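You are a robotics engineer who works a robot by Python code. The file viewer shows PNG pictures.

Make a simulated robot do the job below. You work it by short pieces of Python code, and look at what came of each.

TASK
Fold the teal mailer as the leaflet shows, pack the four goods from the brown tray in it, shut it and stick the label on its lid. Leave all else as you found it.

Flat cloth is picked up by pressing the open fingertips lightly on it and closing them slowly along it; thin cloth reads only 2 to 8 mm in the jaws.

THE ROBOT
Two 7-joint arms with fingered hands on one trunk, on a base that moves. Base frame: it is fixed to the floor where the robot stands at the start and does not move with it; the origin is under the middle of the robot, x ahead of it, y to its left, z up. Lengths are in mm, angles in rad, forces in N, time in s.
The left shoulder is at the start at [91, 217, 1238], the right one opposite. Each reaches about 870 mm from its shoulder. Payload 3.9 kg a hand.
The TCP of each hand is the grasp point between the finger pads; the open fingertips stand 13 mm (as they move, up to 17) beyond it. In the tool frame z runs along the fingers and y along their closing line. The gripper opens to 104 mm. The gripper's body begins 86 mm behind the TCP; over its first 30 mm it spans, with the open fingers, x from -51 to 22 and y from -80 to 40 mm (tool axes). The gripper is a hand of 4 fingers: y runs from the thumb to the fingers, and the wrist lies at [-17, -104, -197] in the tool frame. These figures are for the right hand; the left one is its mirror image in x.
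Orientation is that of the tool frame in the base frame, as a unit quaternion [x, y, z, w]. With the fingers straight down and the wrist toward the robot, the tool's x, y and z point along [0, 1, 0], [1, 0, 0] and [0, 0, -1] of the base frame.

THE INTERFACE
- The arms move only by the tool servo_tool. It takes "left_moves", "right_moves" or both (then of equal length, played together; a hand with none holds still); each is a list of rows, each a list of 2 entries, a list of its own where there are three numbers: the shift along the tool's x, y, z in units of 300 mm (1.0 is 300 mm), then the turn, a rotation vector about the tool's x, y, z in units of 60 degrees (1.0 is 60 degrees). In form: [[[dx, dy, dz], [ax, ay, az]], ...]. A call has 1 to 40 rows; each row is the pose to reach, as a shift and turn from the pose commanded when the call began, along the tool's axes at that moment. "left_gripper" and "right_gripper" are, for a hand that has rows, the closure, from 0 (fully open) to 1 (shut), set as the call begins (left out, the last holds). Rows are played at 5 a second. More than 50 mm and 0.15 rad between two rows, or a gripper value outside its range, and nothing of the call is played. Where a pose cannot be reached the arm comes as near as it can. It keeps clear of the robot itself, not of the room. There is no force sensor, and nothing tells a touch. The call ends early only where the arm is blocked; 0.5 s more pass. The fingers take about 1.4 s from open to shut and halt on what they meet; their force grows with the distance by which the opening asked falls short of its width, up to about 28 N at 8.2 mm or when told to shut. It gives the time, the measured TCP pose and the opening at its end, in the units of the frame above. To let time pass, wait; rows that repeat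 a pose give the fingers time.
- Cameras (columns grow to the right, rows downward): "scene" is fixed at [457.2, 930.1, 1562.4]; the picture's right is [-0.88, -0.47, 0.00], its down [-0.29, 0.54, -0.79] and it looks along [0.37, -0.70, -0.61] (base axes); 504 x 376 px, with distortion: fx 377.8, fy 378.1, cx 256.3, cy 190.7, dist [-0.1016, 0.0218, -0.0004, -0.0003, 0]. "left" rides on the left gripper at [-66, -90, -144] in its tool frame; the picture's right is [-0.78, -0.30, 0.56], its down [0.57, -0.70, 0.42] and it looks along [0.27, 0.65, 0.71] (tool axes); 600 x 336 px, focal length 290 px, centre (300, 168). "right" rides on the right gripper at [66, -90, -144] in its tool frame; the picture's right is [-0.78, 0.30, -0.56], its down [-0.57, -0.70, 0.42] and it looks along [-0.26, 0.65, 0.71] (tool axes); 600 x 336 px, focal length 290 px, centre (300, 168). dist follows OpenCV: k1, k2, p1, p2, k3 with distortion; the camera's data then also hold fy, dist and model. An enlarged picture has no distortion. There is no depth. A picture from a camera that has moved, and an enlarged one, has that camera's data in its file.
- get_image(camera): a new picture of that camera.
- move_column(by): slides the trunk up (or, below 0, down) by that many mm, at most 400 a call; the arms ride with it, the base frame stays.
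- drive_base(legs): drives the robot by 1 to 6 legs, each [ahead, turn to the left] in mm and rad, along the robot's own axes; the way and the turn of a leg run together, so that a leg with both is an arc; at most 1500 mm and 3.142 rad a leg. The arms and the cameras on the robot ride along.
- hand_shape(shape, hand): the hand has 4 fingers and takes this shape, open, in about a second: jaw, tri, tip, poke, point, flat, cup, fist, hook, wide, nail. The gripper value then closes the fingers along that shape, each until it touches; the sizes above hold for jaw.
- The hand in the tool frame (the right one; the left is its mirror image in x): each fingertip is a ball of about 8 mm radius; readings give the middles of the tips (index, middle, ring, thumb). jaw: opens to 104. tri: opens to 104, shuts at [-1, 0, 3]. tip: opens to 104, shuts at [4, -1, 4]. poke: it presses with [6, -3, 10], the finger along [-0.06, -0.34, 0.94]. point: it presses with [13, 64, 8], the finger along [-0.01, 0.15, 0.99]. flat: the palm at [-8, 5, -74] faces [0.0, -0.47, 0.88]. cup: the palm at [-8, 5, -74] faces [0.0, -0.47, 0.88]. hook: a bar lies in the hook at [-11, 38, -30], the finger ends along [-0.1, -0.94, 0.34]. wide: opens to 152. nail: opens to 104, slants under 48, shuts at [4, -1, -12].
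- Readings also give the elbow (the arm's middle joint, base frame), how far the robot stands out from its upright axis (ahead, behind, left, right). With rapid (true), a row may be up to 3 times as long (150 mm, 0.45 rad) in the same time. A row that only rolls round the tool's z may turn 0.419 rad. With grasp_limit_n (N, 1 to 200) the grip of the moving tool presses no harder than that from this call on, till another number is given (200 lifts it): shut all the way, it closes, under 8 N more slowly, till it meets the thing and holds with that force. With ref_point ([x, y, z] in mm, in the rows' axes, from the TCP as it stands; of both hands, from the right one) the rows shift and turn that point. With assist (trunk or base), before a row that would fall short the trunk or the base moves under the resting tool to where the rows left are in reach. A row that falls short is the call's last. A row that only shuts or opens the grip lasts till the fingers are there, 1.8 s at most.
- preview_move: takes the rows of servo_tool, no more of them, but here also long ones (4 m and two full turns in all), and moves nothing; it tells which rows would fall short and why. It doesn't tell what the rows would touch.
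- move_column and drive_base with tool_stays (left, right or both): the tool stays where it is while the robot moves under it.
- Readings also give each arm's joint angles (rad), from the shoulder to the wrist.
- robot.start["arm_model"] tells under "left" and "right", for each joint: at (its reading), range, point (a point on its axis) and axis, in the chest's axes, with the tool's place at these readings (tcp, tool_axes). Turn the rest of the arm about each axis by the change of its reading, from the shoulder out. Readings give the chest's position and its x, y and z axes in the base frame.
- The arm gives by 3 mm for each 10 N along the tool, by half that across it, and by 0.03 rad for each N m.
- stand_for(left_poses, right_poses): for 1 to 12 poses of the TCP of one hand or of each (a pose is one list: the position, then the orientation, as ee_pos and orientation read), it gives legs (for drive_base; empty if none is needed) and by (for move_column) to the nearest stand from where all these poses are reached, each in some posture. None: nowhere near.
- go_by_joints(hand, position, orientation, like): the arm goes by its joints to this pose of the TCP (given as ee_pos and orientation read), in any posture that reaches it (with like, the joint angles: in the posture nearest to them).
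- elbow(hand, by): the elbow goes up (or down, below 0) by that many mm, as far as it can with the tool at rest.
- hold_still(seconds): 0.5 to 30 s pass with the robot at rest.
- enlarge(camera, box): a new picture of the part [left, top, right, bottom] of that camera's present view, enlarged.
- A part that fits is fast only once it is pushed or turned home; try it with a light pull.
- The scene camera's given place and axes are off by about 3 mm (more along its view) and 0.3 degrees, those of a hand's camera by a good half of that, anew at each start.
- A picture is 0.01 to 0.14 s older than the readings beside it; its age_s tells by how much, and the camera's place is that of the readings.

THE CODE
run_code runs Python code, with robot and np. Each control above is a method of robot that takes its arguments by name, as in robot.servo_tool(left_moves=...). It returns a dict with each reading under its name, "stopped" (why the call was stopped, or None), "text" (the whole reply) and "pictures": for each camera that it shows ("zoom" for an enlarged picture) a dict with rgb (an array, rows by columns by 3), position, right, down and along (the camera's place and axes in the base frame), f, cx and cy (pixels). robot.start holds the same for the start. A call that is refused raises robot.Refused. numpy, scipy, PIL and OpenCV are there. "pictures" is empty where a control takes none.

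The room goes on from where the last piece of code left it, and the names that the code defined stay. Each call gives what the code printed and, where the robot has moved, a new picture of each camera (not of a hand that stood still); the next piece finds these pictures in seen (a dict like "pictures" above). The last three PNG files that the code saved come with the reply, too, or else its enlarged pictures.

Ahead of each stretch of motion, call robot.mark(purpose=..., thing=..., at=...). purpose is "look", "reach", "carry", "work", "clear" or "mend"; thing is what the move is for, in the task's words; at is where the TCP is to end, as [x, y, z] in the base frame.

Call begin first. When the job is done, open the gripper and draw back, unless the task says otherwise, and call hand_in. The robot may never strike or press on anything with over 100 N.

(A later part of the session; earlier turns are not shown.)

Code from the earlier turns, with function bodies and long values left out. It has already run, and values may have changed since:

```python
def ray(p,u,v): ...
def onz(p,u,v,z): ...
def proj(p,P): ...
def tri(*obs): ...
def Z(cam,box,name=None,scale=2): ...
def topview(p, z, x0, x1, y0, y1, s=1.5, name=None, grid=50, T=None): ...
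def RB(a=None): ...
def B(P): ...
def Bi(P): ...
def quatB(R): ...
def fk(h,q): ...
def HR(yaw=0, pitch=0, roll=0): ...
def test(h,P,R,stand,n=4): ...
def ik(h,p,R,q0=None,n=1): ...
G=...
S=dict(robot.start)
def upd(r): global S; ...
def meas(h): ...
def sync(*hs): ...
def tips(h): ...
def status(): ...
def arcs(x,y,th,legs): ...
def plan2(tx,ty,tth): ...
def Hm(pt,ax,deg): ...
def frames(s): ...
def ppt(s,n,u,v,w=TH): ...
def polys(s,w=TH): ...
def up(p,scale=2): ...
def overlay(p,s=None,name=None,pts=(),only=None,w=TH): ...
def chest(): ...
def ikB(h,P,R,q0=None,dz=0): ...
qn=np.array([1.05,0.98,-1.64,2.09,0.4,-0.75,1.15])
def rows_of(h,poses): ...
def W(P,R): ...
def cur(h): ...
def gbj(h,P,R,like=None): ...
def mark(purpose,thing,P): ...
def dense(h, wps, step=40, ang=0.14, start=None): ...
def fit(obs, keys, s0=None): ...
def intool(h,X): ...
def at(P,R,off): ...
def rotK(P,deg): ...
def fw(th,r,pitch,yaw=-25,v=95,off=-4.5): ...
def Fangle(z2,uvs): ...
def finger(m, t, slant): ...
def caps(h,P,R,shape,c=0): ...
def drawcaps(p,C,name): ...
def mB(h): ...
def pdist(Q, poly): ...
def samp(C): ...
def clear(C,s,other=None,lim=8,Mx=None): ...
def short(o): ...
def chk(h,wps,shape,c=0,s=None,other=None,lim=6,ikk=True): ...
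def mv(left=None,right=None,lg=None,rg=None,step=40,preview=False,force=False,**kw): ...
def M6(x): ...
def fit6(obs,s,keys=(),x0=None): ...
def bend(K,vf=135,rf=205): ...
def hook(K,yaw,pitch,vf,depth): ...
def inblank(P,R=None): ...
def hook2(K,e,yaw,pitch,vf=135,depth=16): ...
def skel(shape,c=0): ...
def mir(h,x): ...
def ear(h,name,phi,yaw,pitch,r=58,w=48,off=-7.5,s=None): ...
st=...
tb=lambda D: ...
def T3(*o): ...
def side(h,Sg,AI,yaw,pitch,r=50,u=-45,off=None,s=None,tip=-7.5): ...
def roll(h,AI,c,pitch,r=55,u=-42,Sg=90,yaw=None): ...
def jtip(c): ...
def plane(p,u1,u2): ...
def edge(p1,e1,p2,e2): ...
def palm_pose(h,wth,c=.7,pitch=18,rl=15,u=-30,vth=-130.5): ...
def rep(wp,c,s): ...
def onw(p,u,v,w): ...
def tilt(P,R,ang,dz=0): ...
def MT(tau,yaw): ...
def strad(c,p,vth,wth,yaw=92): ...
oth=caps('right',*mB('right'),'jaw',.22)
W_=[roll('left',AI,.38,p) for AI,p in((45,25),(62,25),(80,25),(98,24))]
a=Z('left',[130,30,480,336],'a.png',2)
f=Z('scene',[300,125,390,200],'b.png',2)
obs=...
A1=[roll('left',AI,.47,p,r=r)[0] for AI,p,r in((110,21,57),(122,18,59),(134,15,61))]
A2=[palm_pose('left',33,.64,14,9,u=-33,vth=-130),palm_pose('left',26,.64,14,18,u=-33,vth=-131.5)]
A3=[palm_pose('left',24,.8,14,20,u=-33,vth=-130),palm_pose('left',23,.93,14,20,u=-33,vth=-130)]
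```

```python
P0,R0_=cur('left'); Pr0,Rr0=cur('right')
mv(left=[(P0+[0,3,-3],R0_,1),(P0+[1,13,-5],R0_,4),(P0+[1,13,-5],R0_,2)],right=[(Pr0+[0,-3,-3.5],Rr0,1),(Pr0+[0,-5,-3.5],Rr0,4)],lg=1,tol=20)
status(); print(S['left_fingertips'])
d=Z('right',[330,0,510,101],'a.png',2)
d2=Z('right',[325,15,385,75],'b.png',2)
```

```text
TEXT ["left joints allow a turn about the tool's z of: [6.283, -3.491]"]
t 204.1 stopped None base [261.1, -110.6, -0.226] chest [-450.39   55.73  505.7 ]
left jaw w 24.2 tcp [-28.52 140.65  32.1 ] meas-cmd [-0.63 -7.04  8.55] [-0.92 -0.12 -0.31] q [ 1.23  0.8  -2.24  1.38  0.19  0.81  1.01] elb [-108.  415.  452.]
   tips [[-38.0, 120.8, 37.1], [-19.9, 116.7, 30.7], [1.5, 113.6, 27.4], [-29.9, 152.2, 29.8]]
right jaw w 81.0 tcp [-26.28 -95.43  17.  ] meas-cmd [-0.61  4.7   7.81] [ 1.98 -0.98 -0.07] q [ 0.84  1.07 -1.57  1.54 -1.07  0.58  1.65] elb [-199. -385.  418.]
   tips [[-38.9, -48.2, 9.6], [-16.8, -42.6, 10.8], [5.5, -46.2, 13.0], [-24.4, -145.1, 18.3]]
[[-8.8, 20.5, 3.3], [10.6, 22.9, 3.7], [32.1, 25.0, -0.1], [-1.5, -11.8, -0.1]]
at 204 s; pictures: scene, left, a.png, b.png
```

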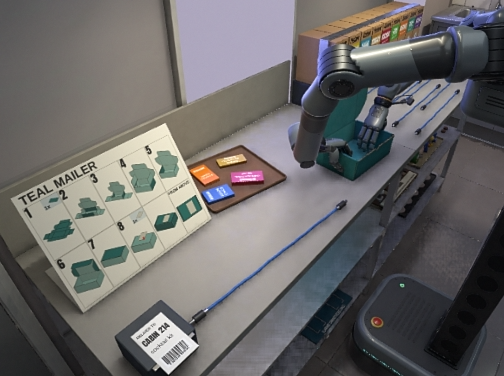

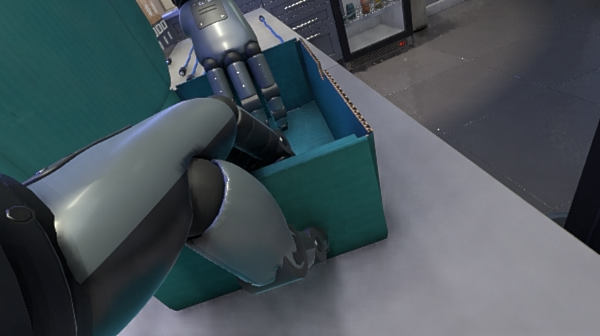

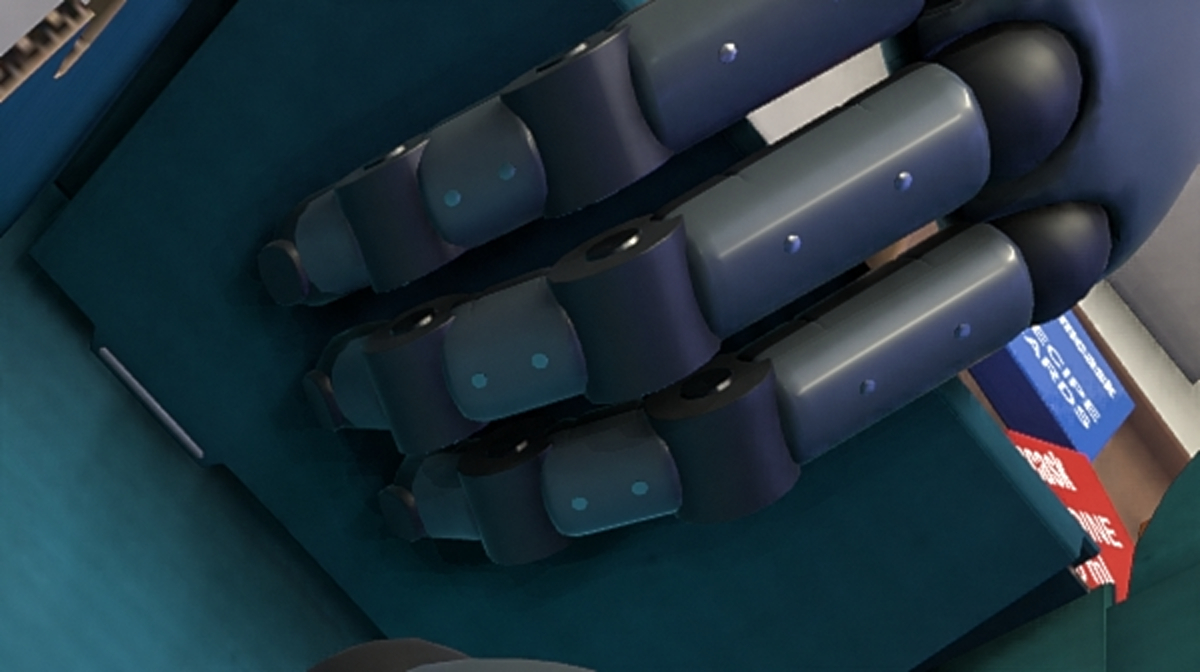

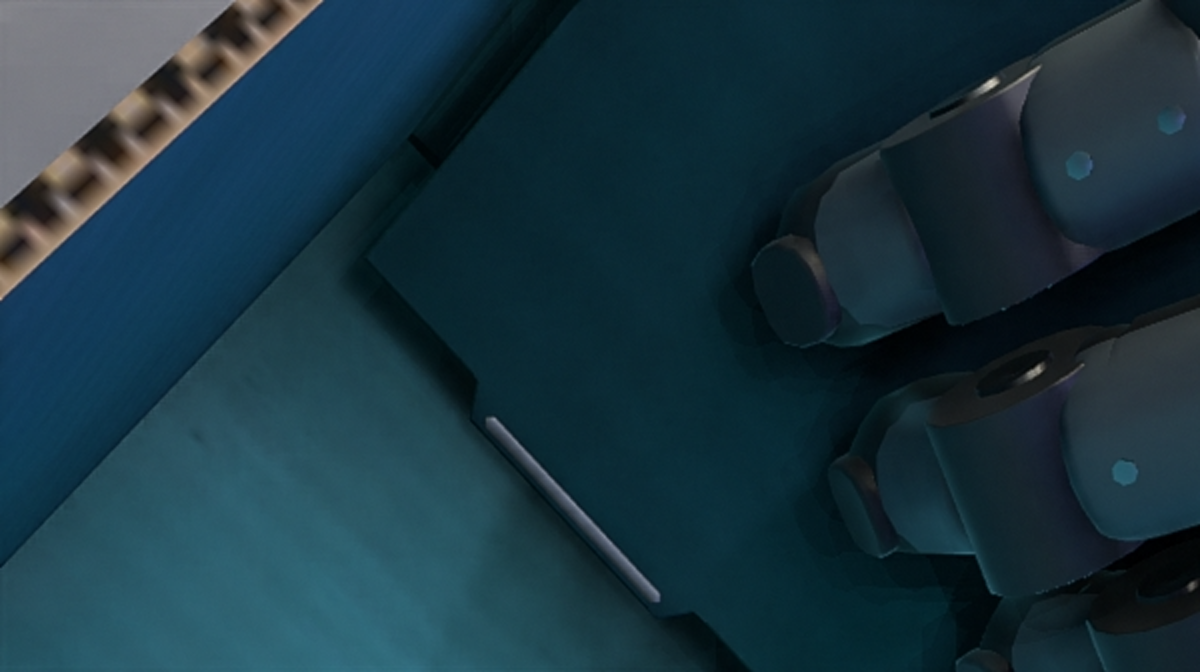

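```python
d=Z('right',[472,68,512,98],'a.png',2)
a2=Z('left',[345,125,385,155],'b.png',2)
f2=Z('scene',[349,155,365,167],'c.png',2)
```

```text
at 204 s; pictures: a.png, b.png, c.png
```

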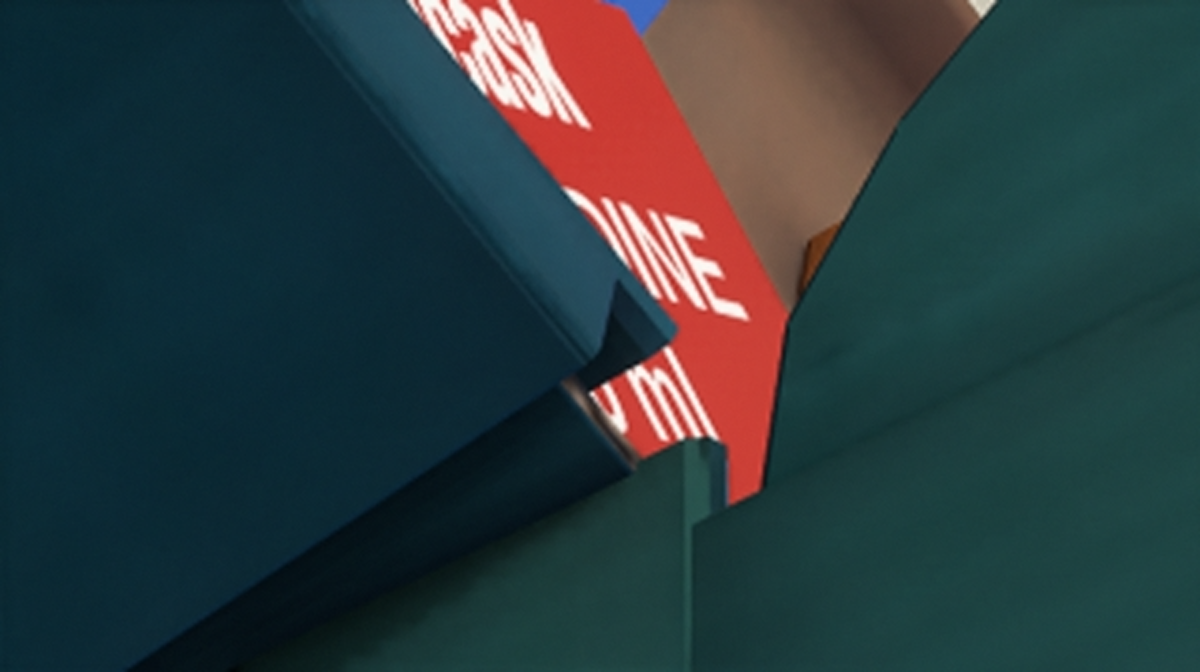

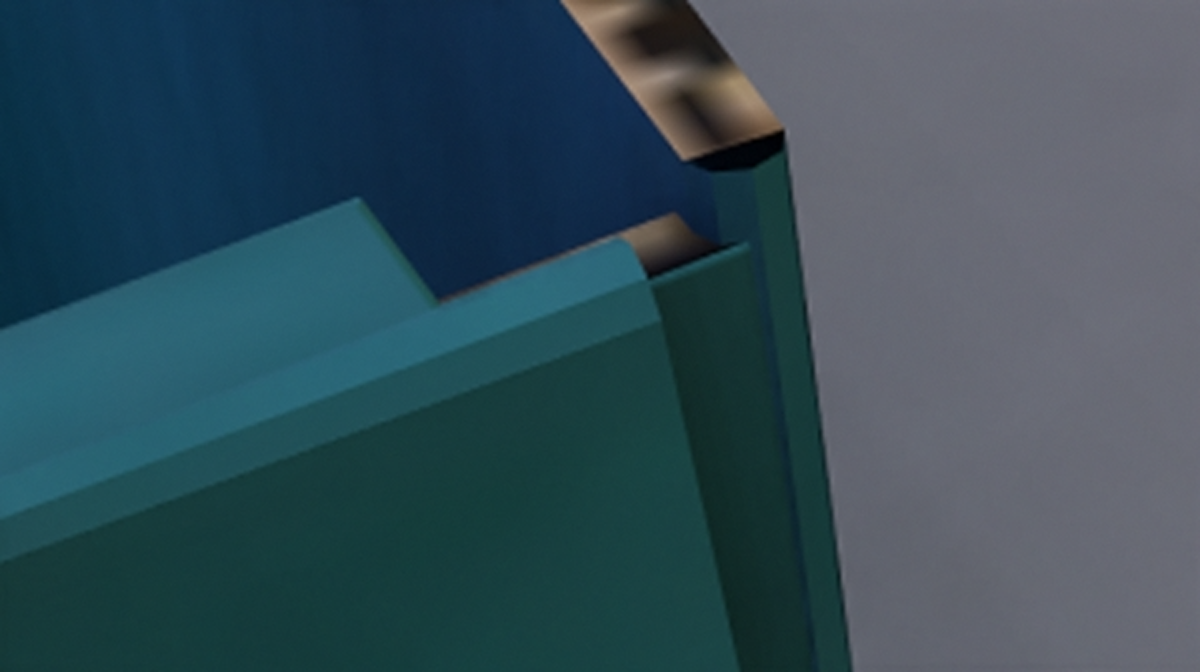

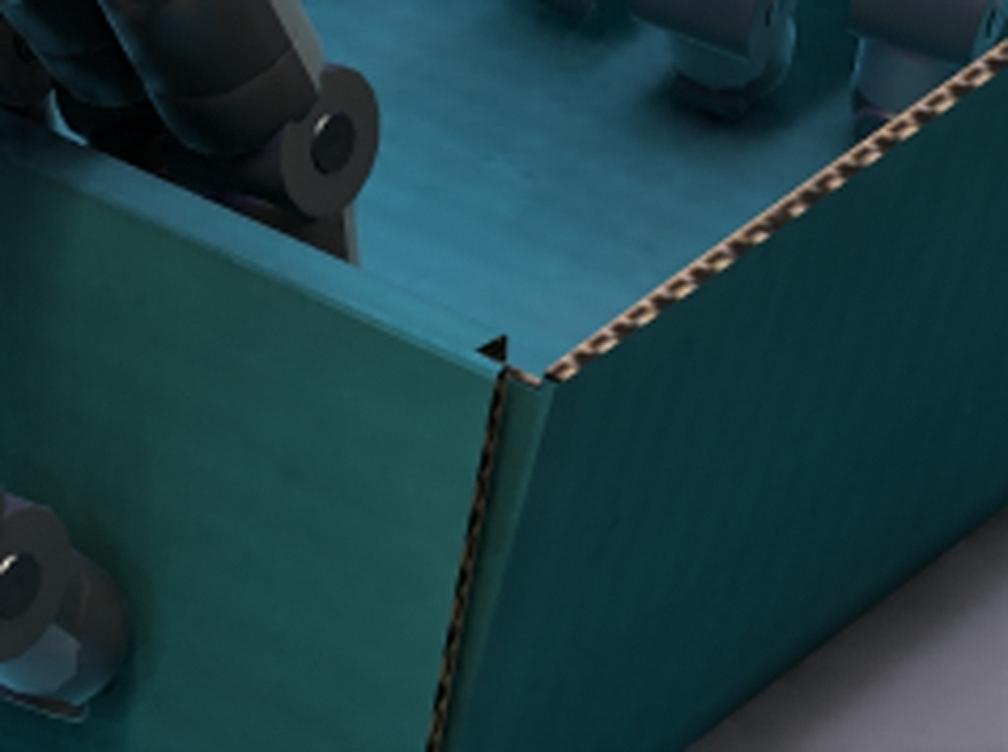

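```python
for A in (60,68,76,84,92,100):
    s=dict(st,AL=A,IL=165-A)
    o=[]
    for p,u in((d,74),(a2,-74),(f2,-74)):
        p1=proj(p,B(ppt(s,'AL',u,203,0)))[0];p2=proj(p,B(ppt(s,'AL',u,209.5,0)))[0]; o.append((p2-p1).round().tolist())
    print(A,o)
print('seen',[601-619,350-281],[360-440,198-303],[506-478,335-350])
for AI in (155,160,165,170,175,180):
    s=dict(st,AL=75,IL=AI-75)
    p1=proj(d,B(ppt(s,'IL',74,209.5,0)))[0];p2=proj(d,B(ppt(s,'IL',72.5,248.5,0)))[0]; print(AI,round((p2-p1)[1]/(p2-p1)[0],3))
print((670-362)/(130-590))
for S_ in (86,90): 
    s=dict(st,SL=S_);p1=proj(d,B(ppt(s,'SL',77,203)))[0];p2=proj(d,B(ppt(s,'SL',77,193)))[0]; print(S_,(p2-p1).round())
```

```text
60 [[77.0, 17.0], [-103.0, -230.0], [34.0, -45.0]]
68 [[57.0, 32.0], [-100.0, -207.0], [35.0, -40.0]]
76 [[37.0, 47.0], [-95.0, -180.0], [35.0, -35.0]]
84 [[15.0, 60.0], [-88.0, -151.0], [34.0, -28.0]]
92 [[-6.0, 73.0], [-79.0, -118.0], [33.0, -22.0]]
100 [[-27.0, 83.0], [-69.0, -84.0], [31.0, -14.0]]
seen [-18, 69] [-80, -105] [28, -15]
155 -0.719
160 -0.676
165 -0.634
170 -0.594
175 -0.555
180 -0.516
-0.6695652173913044
86 [-225.  133.]
90 [-228.  126.]
at 204 s; pictures: none, as the robot has not moved
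```

```python
P0,R0_=cur('left')
mv(left=[(P0+[0,-2,12],R0_,3),(P0+[0,-3,12],R0_,3)],lg=1,tol=20)
status(); print(S['left_fingertips'])
d=Z('right',[330,0,510,101],'a.png',2)
d2=Z('right',[325,15,385,75],'b.png',2)
d3=Z('right',[472,68,512,98],'c.png',2)
```

```text
TEXT ["left joints allow a turn about the tool's z of: [6.283, -3.491]"]
t 205.8 stopped None base [261.1, -110.6, -0.224] chest [-449.24   58.94  505.9 ]
left jaw w 19.9 tcp [-28.1  142.99  33.9 ] meas-cmd [-0.22 -1.7  -1.65] [0.08 0.02 0.08] q [ 1.25  0.82 -2.25  1.41  0.18  0.79  1.03] elb [-109.  417.  458.]
   tips [[-36.5, 126.2, 37.7], [-19.4, 122.4, 30.8], [0.7, 119.3, 29.1], [-28.0, 153.3, 30.4]]
right jaw w 77.4 tcp [-23.54 -93.92  18.2 ] meas-cmd [2.13 6.21 9.01] [ 1.5  -0.8   0.15] q [ 0.85  1.07 -1.58  1.54 -1.08  0.59  1.67] elb [-201. -385.  423.]
   tips [[-36.4, -46.8, 10.5], [-13.6, -50.1, 11.4], [8.0, -44.7, 13.7], [-21.5, -143.6, 19.9]]
[[-7.9, 17.2, 3.1], [10.8, 19.4, 4.2], [30.4, 22.1, -0.7], [0.5, -10.8, 1.0]]
at 206 s; pictures: scene, right, left, a.png, b.png, c.png
```

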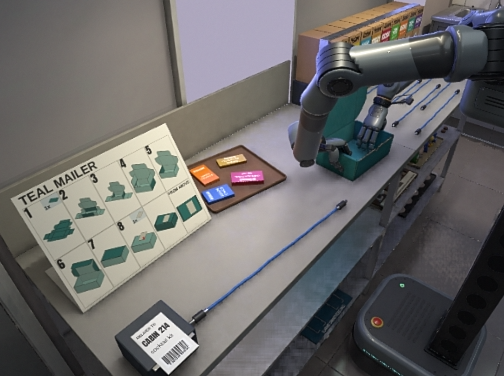

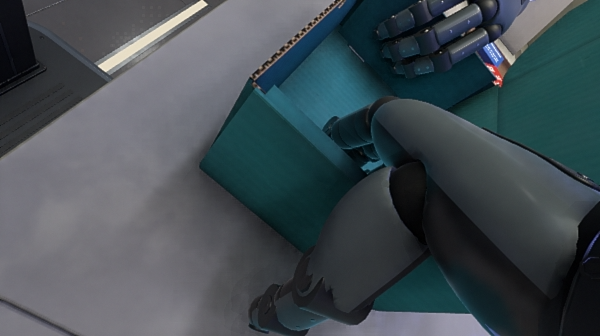

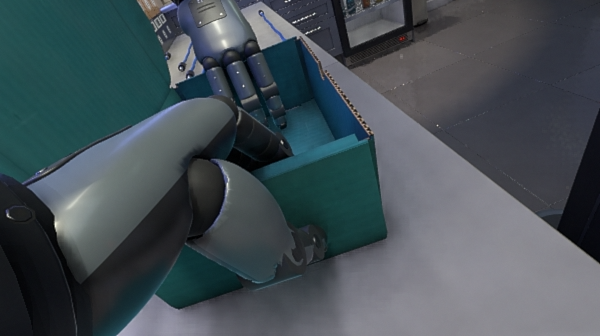

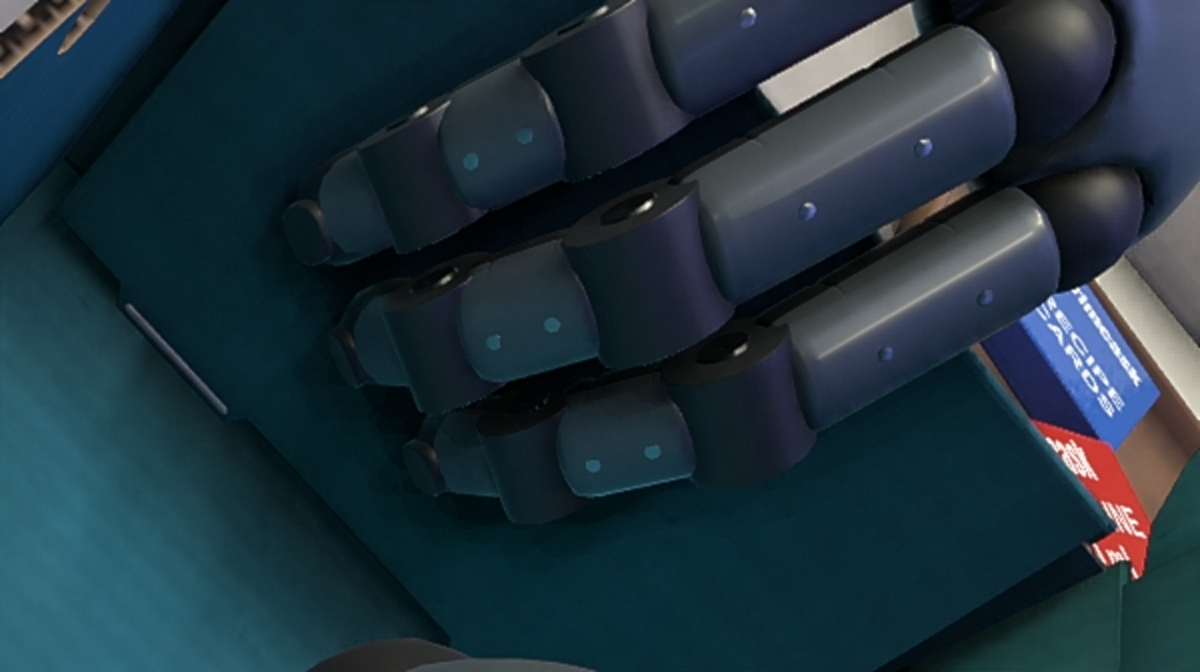

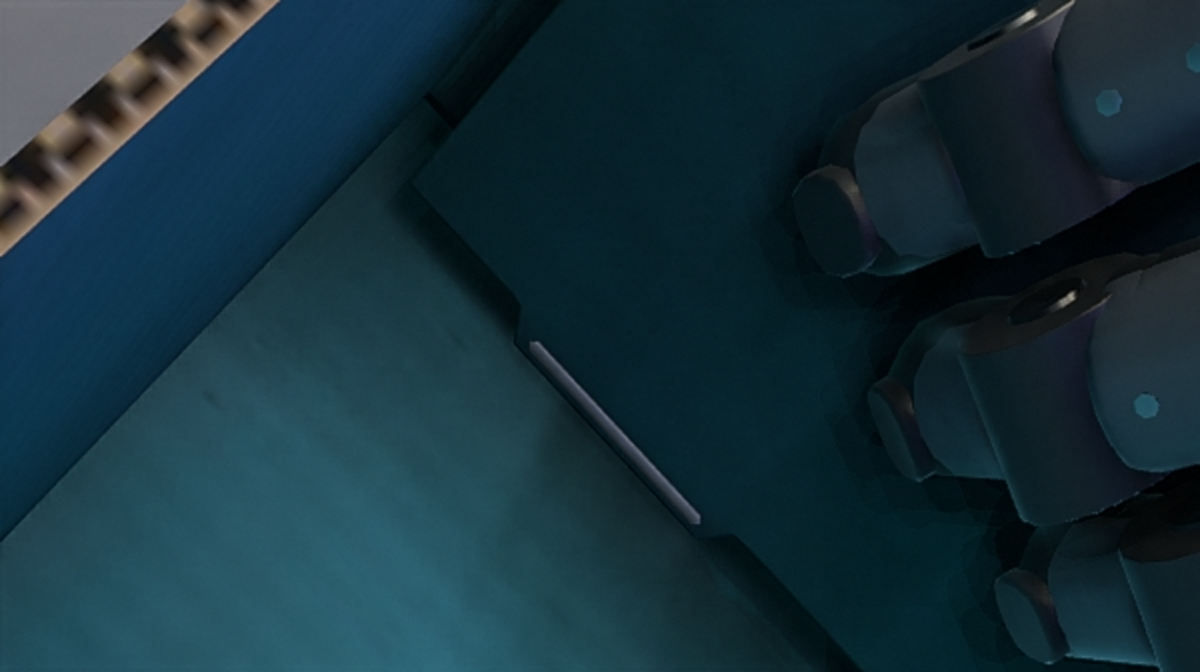

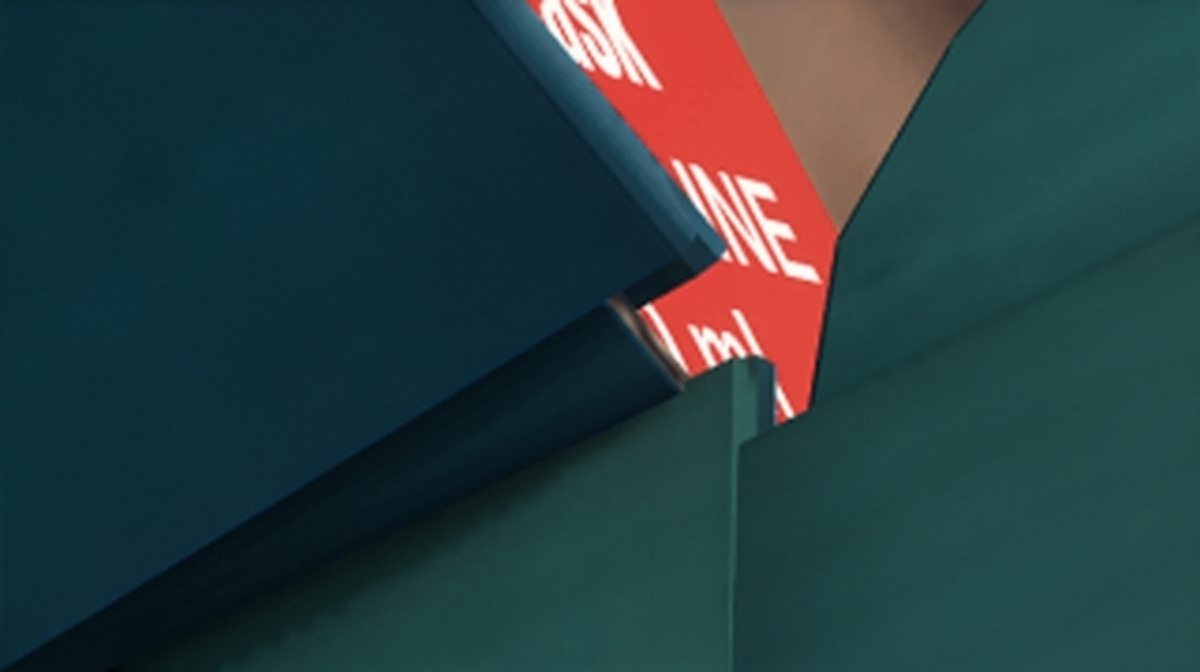

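```python
P0,R0_=cur('left')
mv(left=[(P0+[0,3,2],R0_,1),(P0+[0,9,3],R0_,3),(P0+[0,9,3],R0_,2)],lg=1,tol=20)
status(); print(S['left_fingertips'],S['right_fingertips'])
d=Z('right',[330,0,510,101],'a.png',2)
d2=Z('right',[325,10,385,70],'b.png',2)
d3=Z('right',[472,68,512,98],'c.png',2)
```

```text
TEXT ["left joints allow a turn about the tool's z of: [6.283, -3.491]"]
t 208.1 stopped None base [261.1, -110.6, -0.226] chest [-448.24   56.7   506.2 ]
left jaw w 16.4 tcp [-28.1  150.15  37.2 ] meas-cmd [-0.22 -3.54 -1.35] [0.08 0.02 0.08] q [ 1.23  0.85 -2.22  1.4   0.13  0.8   1.05] elb [-116.  428.  459.]
   tips [[-36.8, 133.3, 40.8], [-19.7, 131.4, 33.6], [1.3, 127.3, 32.6], [-28.4, 158.1, 35.7]]
right jaw w 79.7 tcp [-24.35 -95.83  16.8 ] meas-cmd [1.32 4.29 7.61] [ 1.86 -0.88  0.04] q [ 0.84  1.07 -1.57  1.54 -1.07  0.59  1.66] elb [-198. -382.  421.]
   tips [[-37.1, -48.7, 9.3], [-15.5, -45.0, 11.0], [7.3, -46.6, 12.6], [-22.4, -145.5, 18.2]]
[[-8.1, 17.2, 3.4], [10.5, 17.5, 4.3], [30.8, 21.3, -1.2], [-0.4, -8.1, -0.2]] [[11.2, 48.0, 3.8], [-10.5, 50.8, 2.3], [-33.3, 48.3, 1.2], [-0.2, -49.7, 2.2]]
at 208 s; pictures: scene, left, a.png, b.png, c.png
```

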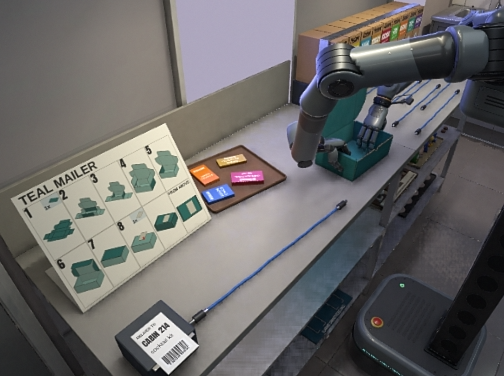

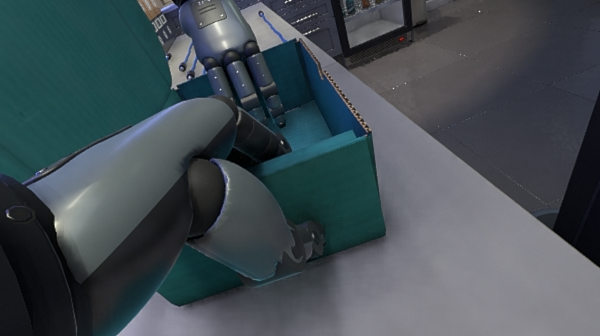

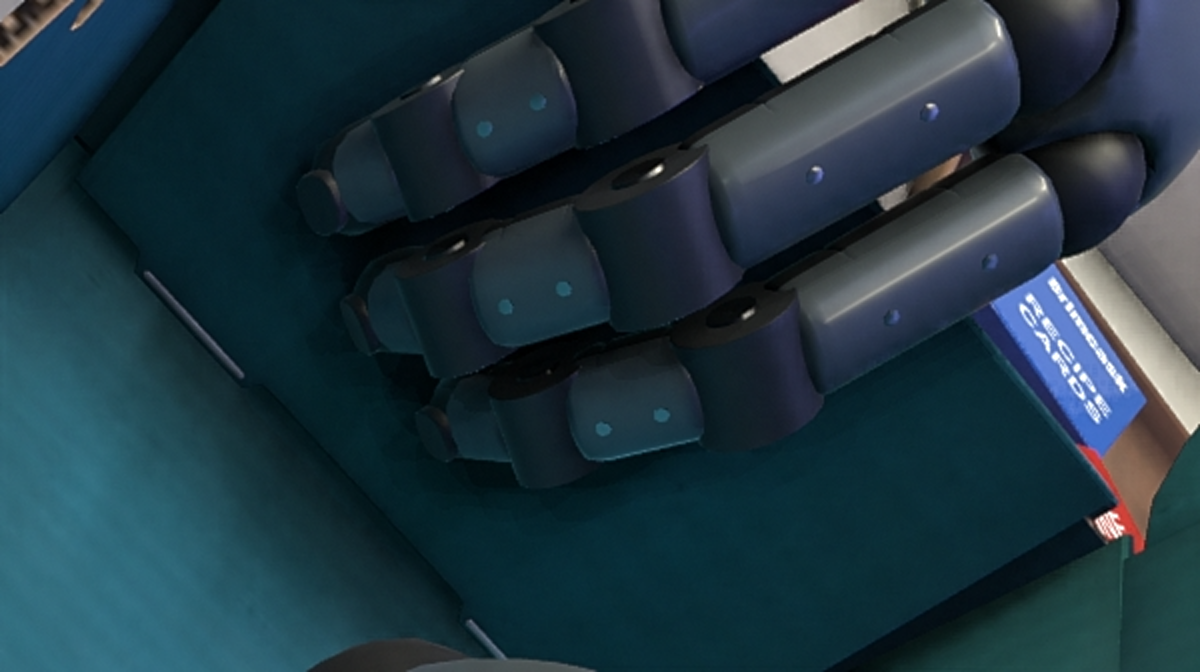

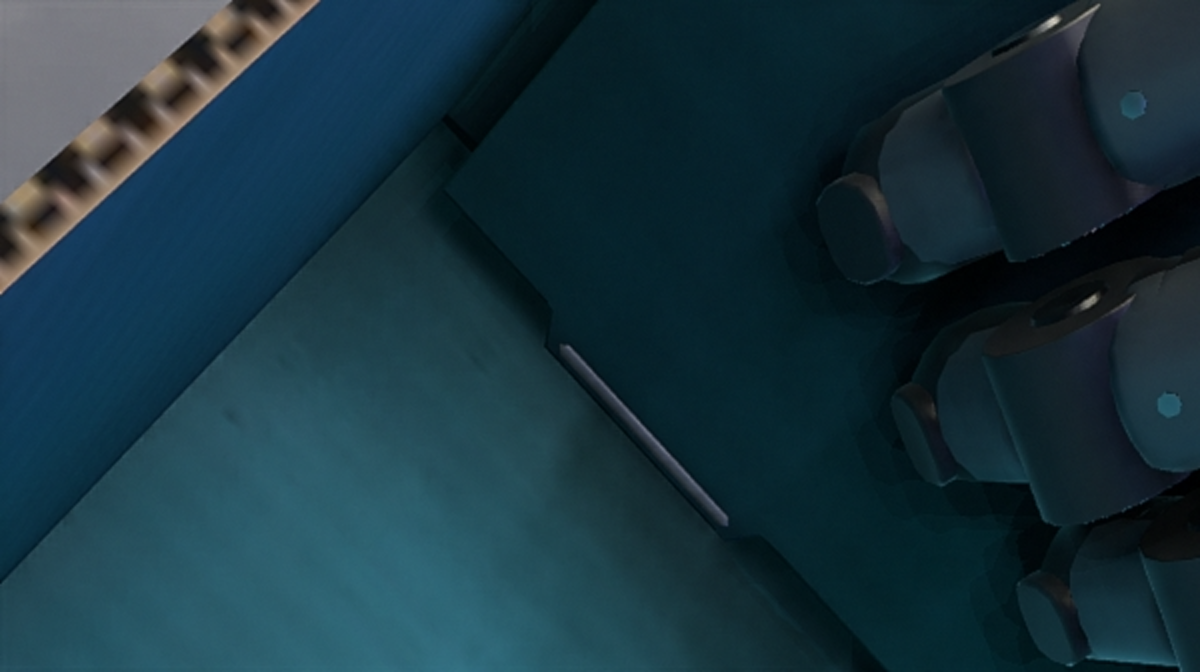

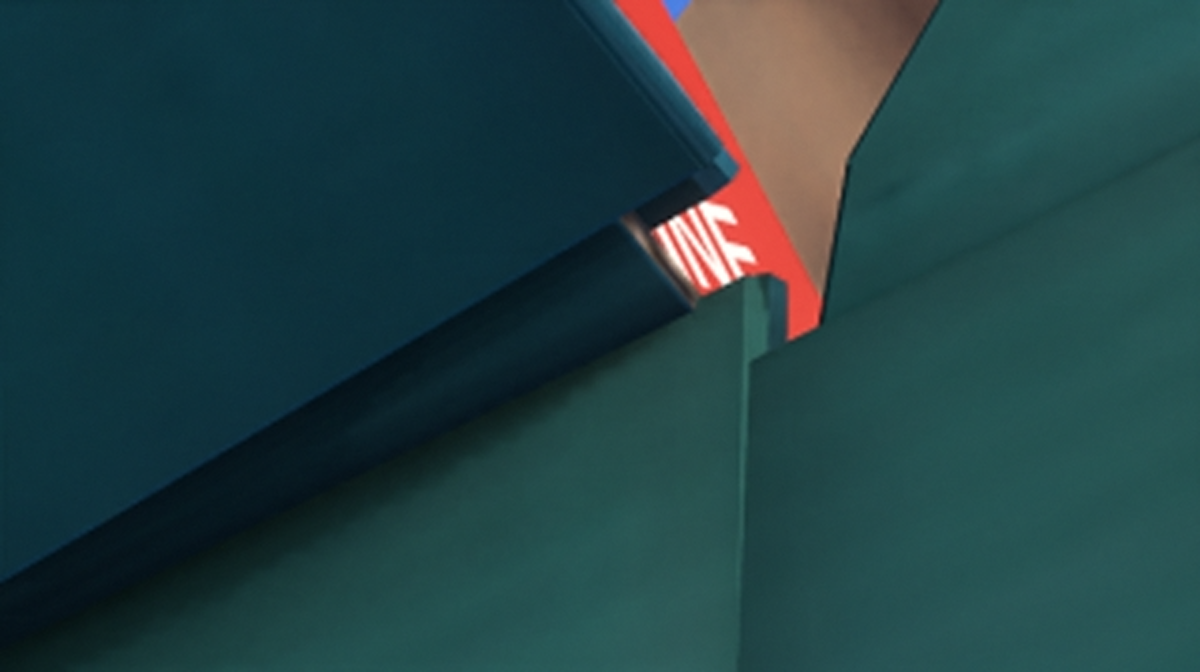

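```python
f=Z('scene',[300,125,400,200],'a.png',2)
a=Z('left',[130,0,430,336],'b.png',2)
d=Z('right',[170,0,500,336],'c.png',2)
```

```text
at 208 s; pictures: a.png, b.png, c.png
```

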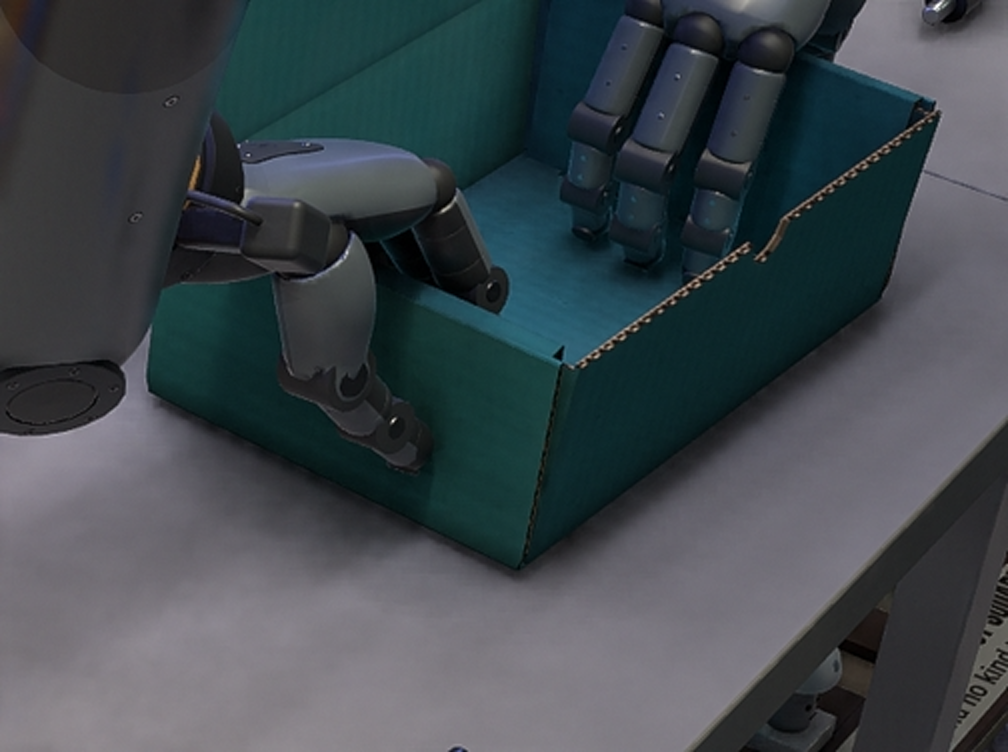

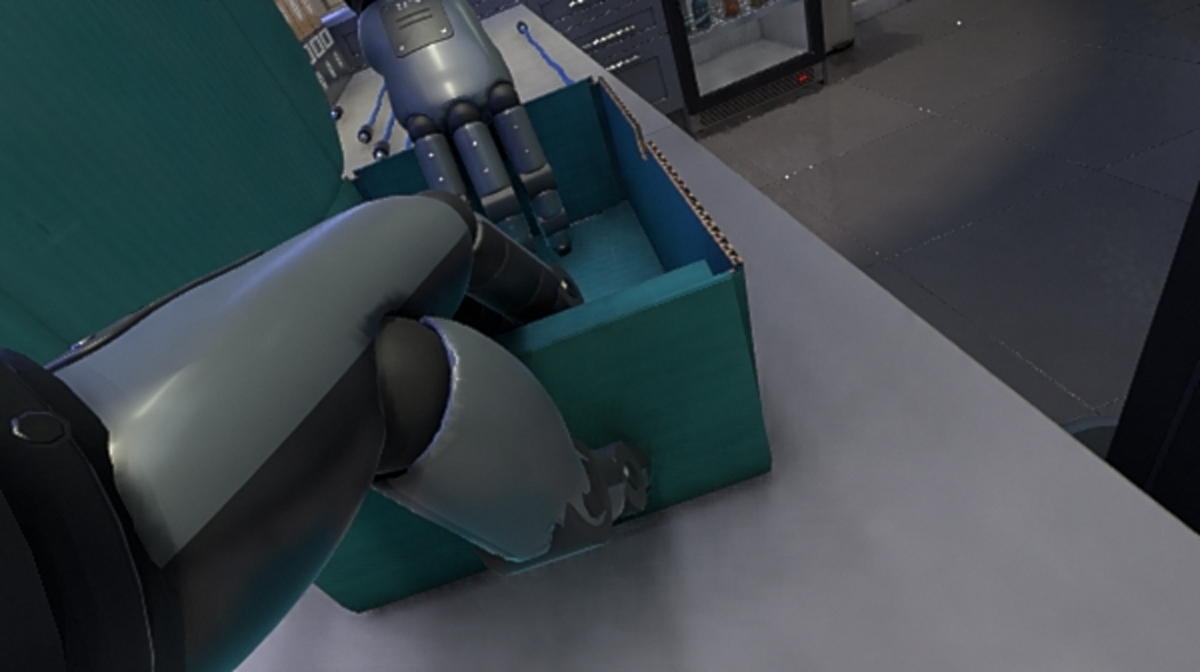

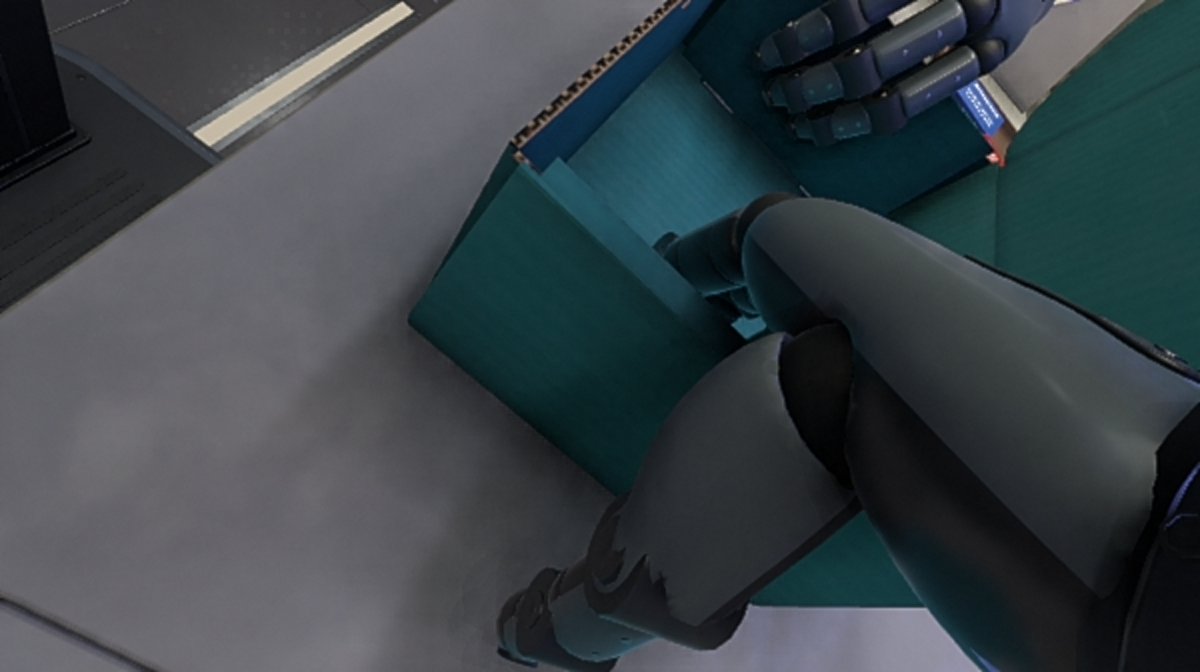

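```python
obs=[(f,(148,390),'base',(78,122.5,0)),(f,(520,570),'base',(-78,122.5,0)),(f,(881,297),'base',(-78,-122,0)),(f,(578,369),'F',(-157.5,118,0)),(f,(942,112),'F',(-157.5,-118,0)),(a,(771,471),'base',(-78,122.5,0)),(a,(357,613),'base',(78,122.5,0)),(d,(407,321),'base',(-78,-123,0)),(d,(1000,166),'K',(157.5,118)),(d,(510,142),'F',(-157.5,-118,0))]
Mx,s6=fit6(obs,st,['F','K'])
s2=fit(obs,['du','dv','da','F','K']); st.update({k:float(s2[k]) for k in ['du','dv','da','F','K']})
Pg,Rg=inblank([-10,-118,24],HR(96,0)); print(Pg)
for wth,c,p in((21,.75,14),(20,.93,14)):
    w_=palm_pose('left',wth,c,p,20,u=-33,vth=-130); print(w_[0].round(1),short(clear(caps('left',*w_,'jaw',c),dict(st,AL=76,IL=94),None,3)))
```

```text
[-7.6 25.2  1.5  0.5 -0.1 -4.2 86.6 82.7] [2.2 1.6 0.5 0.9 1.4 1.3 1.5 3.6 0.2 1.2]
{'du': -7.1, 'dv': 23.5, 'da': -4.3, 'F': 86.5, 'K': 83.7} res [2.4 2.6 1.  0.6 1.4 0.3 0.7 4.9 2.4 1.4]
[-25.95 -93.38  24.  ]
[-28.9 136.1  28.6] f20|AL:-0.6 f20|IL:-0.6 t2|SL:-0.3 palm|AL:0.4 palm|IL:0.4 palm|SL:2.0
[-28.9 145.1  25.5] f20|IL:-9.9 f20|AL:-8.7 f22|IL:-8.2 f12|IL:-8.2 f10|IL:-7.6 f10|AL:-7.3 f02|IL:-7.2 f21|IL:-7.1 f11|IL:-5.6 f01|IL:-4.6 f20|SL:-4.4 f20|KL:-3.9 f00|AL:-3.8 f00|IL:-3.8 f10|SL:-1.1 f10|FL:-0.3 palm|SL:-0.3 t2|SL:-0.3 palm|AL:-0.3 f22|FL:1.4 f02|FL:1.7 palm|IL:1.7 f12|FL:1.8 f00|FL:2.2 f00|SL:2.2 f11|FL:2.7 f22|KL:3.0
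at 208 s; pictures: none, as the robot has not moved
```

```python
P0,R0_=cur('left'); Pm,Rm=mB('right')
mv(right=[(Pm+[0,0,4],Rm,1),(Pg+[1,-1,0],Rg,2),(Pg+[1,-1,0],Rg,3)],left=[(P0+[0,-3,-1],R0_,1)],rg=1,tol=20)
mv(left=[(P0+[0,-6,-2],R0_,1),(np.array([P0[0],144,23.5]),R0_,2)],lg=.75)
mv(left=[(np.array([P0[0],148,23.5]),R0_,1),(np.array([P0[0],151,25]),R0_,3)],lg=1)
status(); print(S['left_fingertips'],S['right_fingertips'])
d=Z('right',[300,0,520,124],'a.png',2)
```

```text
TEXT ["left joints allow a turn about the tool's z of: [6.283, -3.491]"]
TEXT ["left joints allow a turn about the tool's z of: [6.283, -3.491]"]
TEXT ["left joints allow a turn about the tool's z of: [6.283, -3.491]"]
t 213.8 stopped None base [261.1, -110.6, -0.226] chest [-446.62   57.25  506.3 ]
left jaw w 6.0 tcp [-27.92 149.78  25.7 ] meas-cmd [-0.04 -1.22  0.7 ] [ 0.18 -0.1  -0.04] q [ 1.21  0.82 -2.21  1.36  0.14  0.81  1.04] elb [-115.  425.  451.]
   tips [[-37.1, 138.8, 25.7], [-18.7, 136.2, 21.2], [1.0, 130.3, 18.6], [-29.3, 160.2, 20.2]]
right jaw w 9.4 tcp [-26.03 -93.74  23.  ] meas-cmd [-1.08  0.64 -1.  ] [ 0.14 -0.21  0.45] q [ 0.78  1.09 -1.51  1.54 -0.98  0.62  1.54] elb [-210. -390.  415.]
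   tips [[-34.7, -79.0, 20.8], [-16.0, -79.4, 19.8], [2.8, -80.6, 23.2], [-26.6, -99.4, 21.6]]
[[-7.8, 10.7, 5.5], [11.2, 12.2, 3.8], [31.0, 17.4, 0.5], [-0.2, -11.4, 3.3]] [[8.1, 15.0, 2.2], [-10.5, 14.0, 3.3], [-29.3, 12.1, -0.1], [0.8, -5.6, 1.4]]
at 214 s; pictures: scene, right, left, a.png
```

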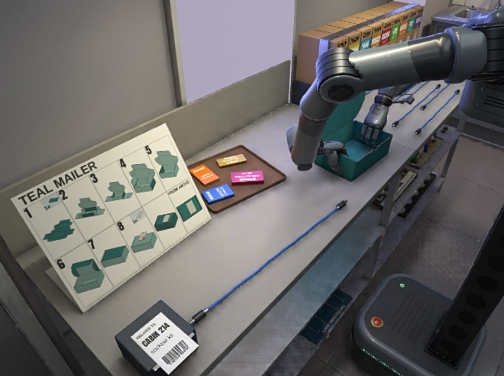

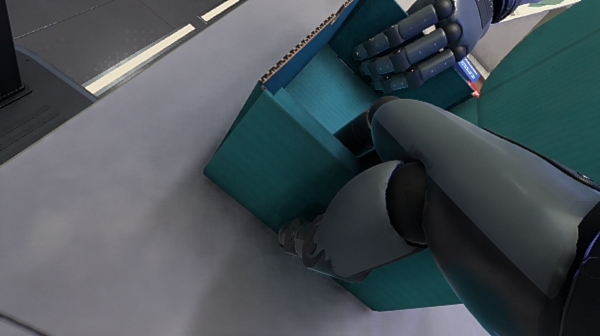

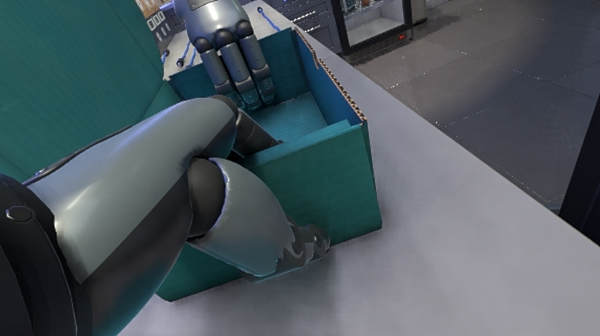

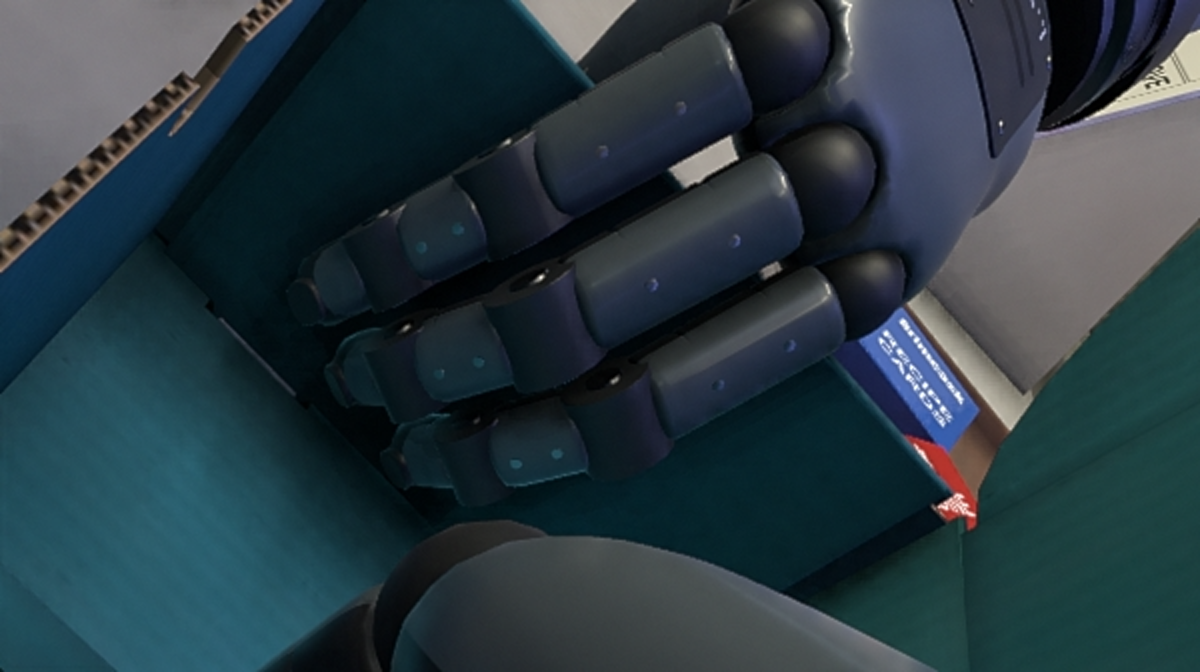

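```python
d2=Z('right',[322,40,372,82],'a.png',2)
a2=Z('left',[255,80,315,125],'b.png',2)
```

```text
at 214 s; pictures: a.png, b.png
```

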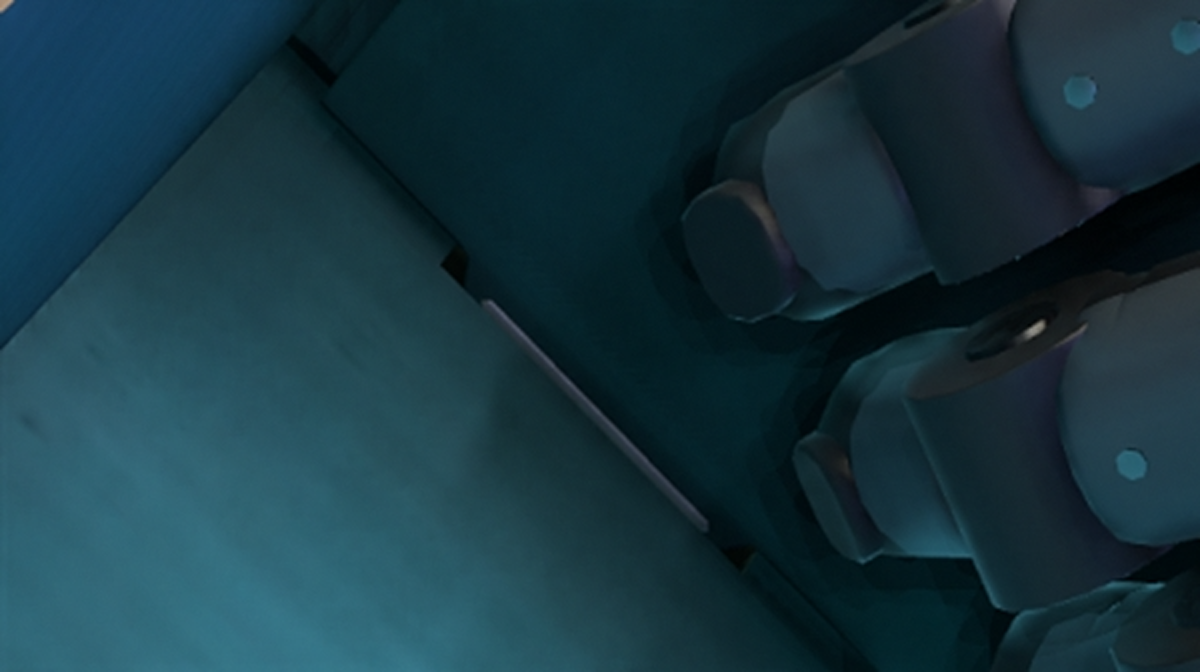

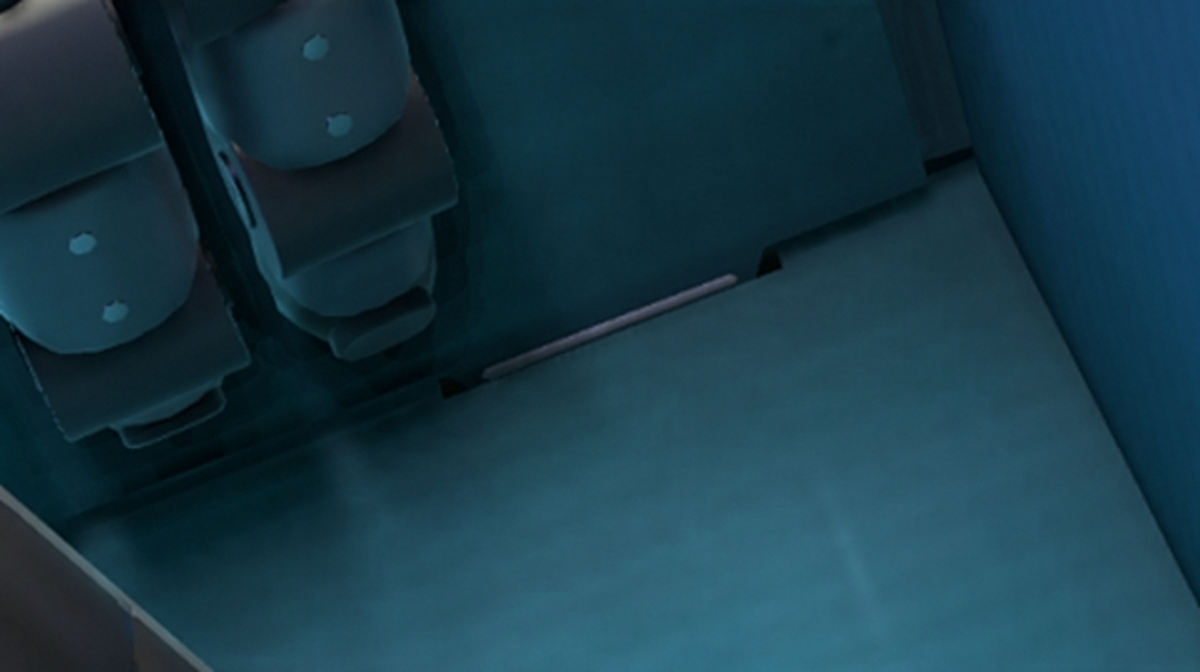

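```python
gs2=Z('scene',[183,150,268,207],'a.png',2)
print(G); print(qn)
```

```text
{'picks': ([(384, 187), (665, 128), (709, 194), (421, 257)], 18), 'gren': ([(540, 324), (871, 304), (891, 405), (549, 427)], 25), 'orange': ([(97, 299), (250, 238), (420, 379), (263, 447)], 20), 'cards': ([(229, 529), (497, 445), (580, 547), (306, 637)], 18)}
[ 1.05  0.98 -1.64  2.09  0.4  -0.75  1.15]
at 214 s; pictures: a.png
```

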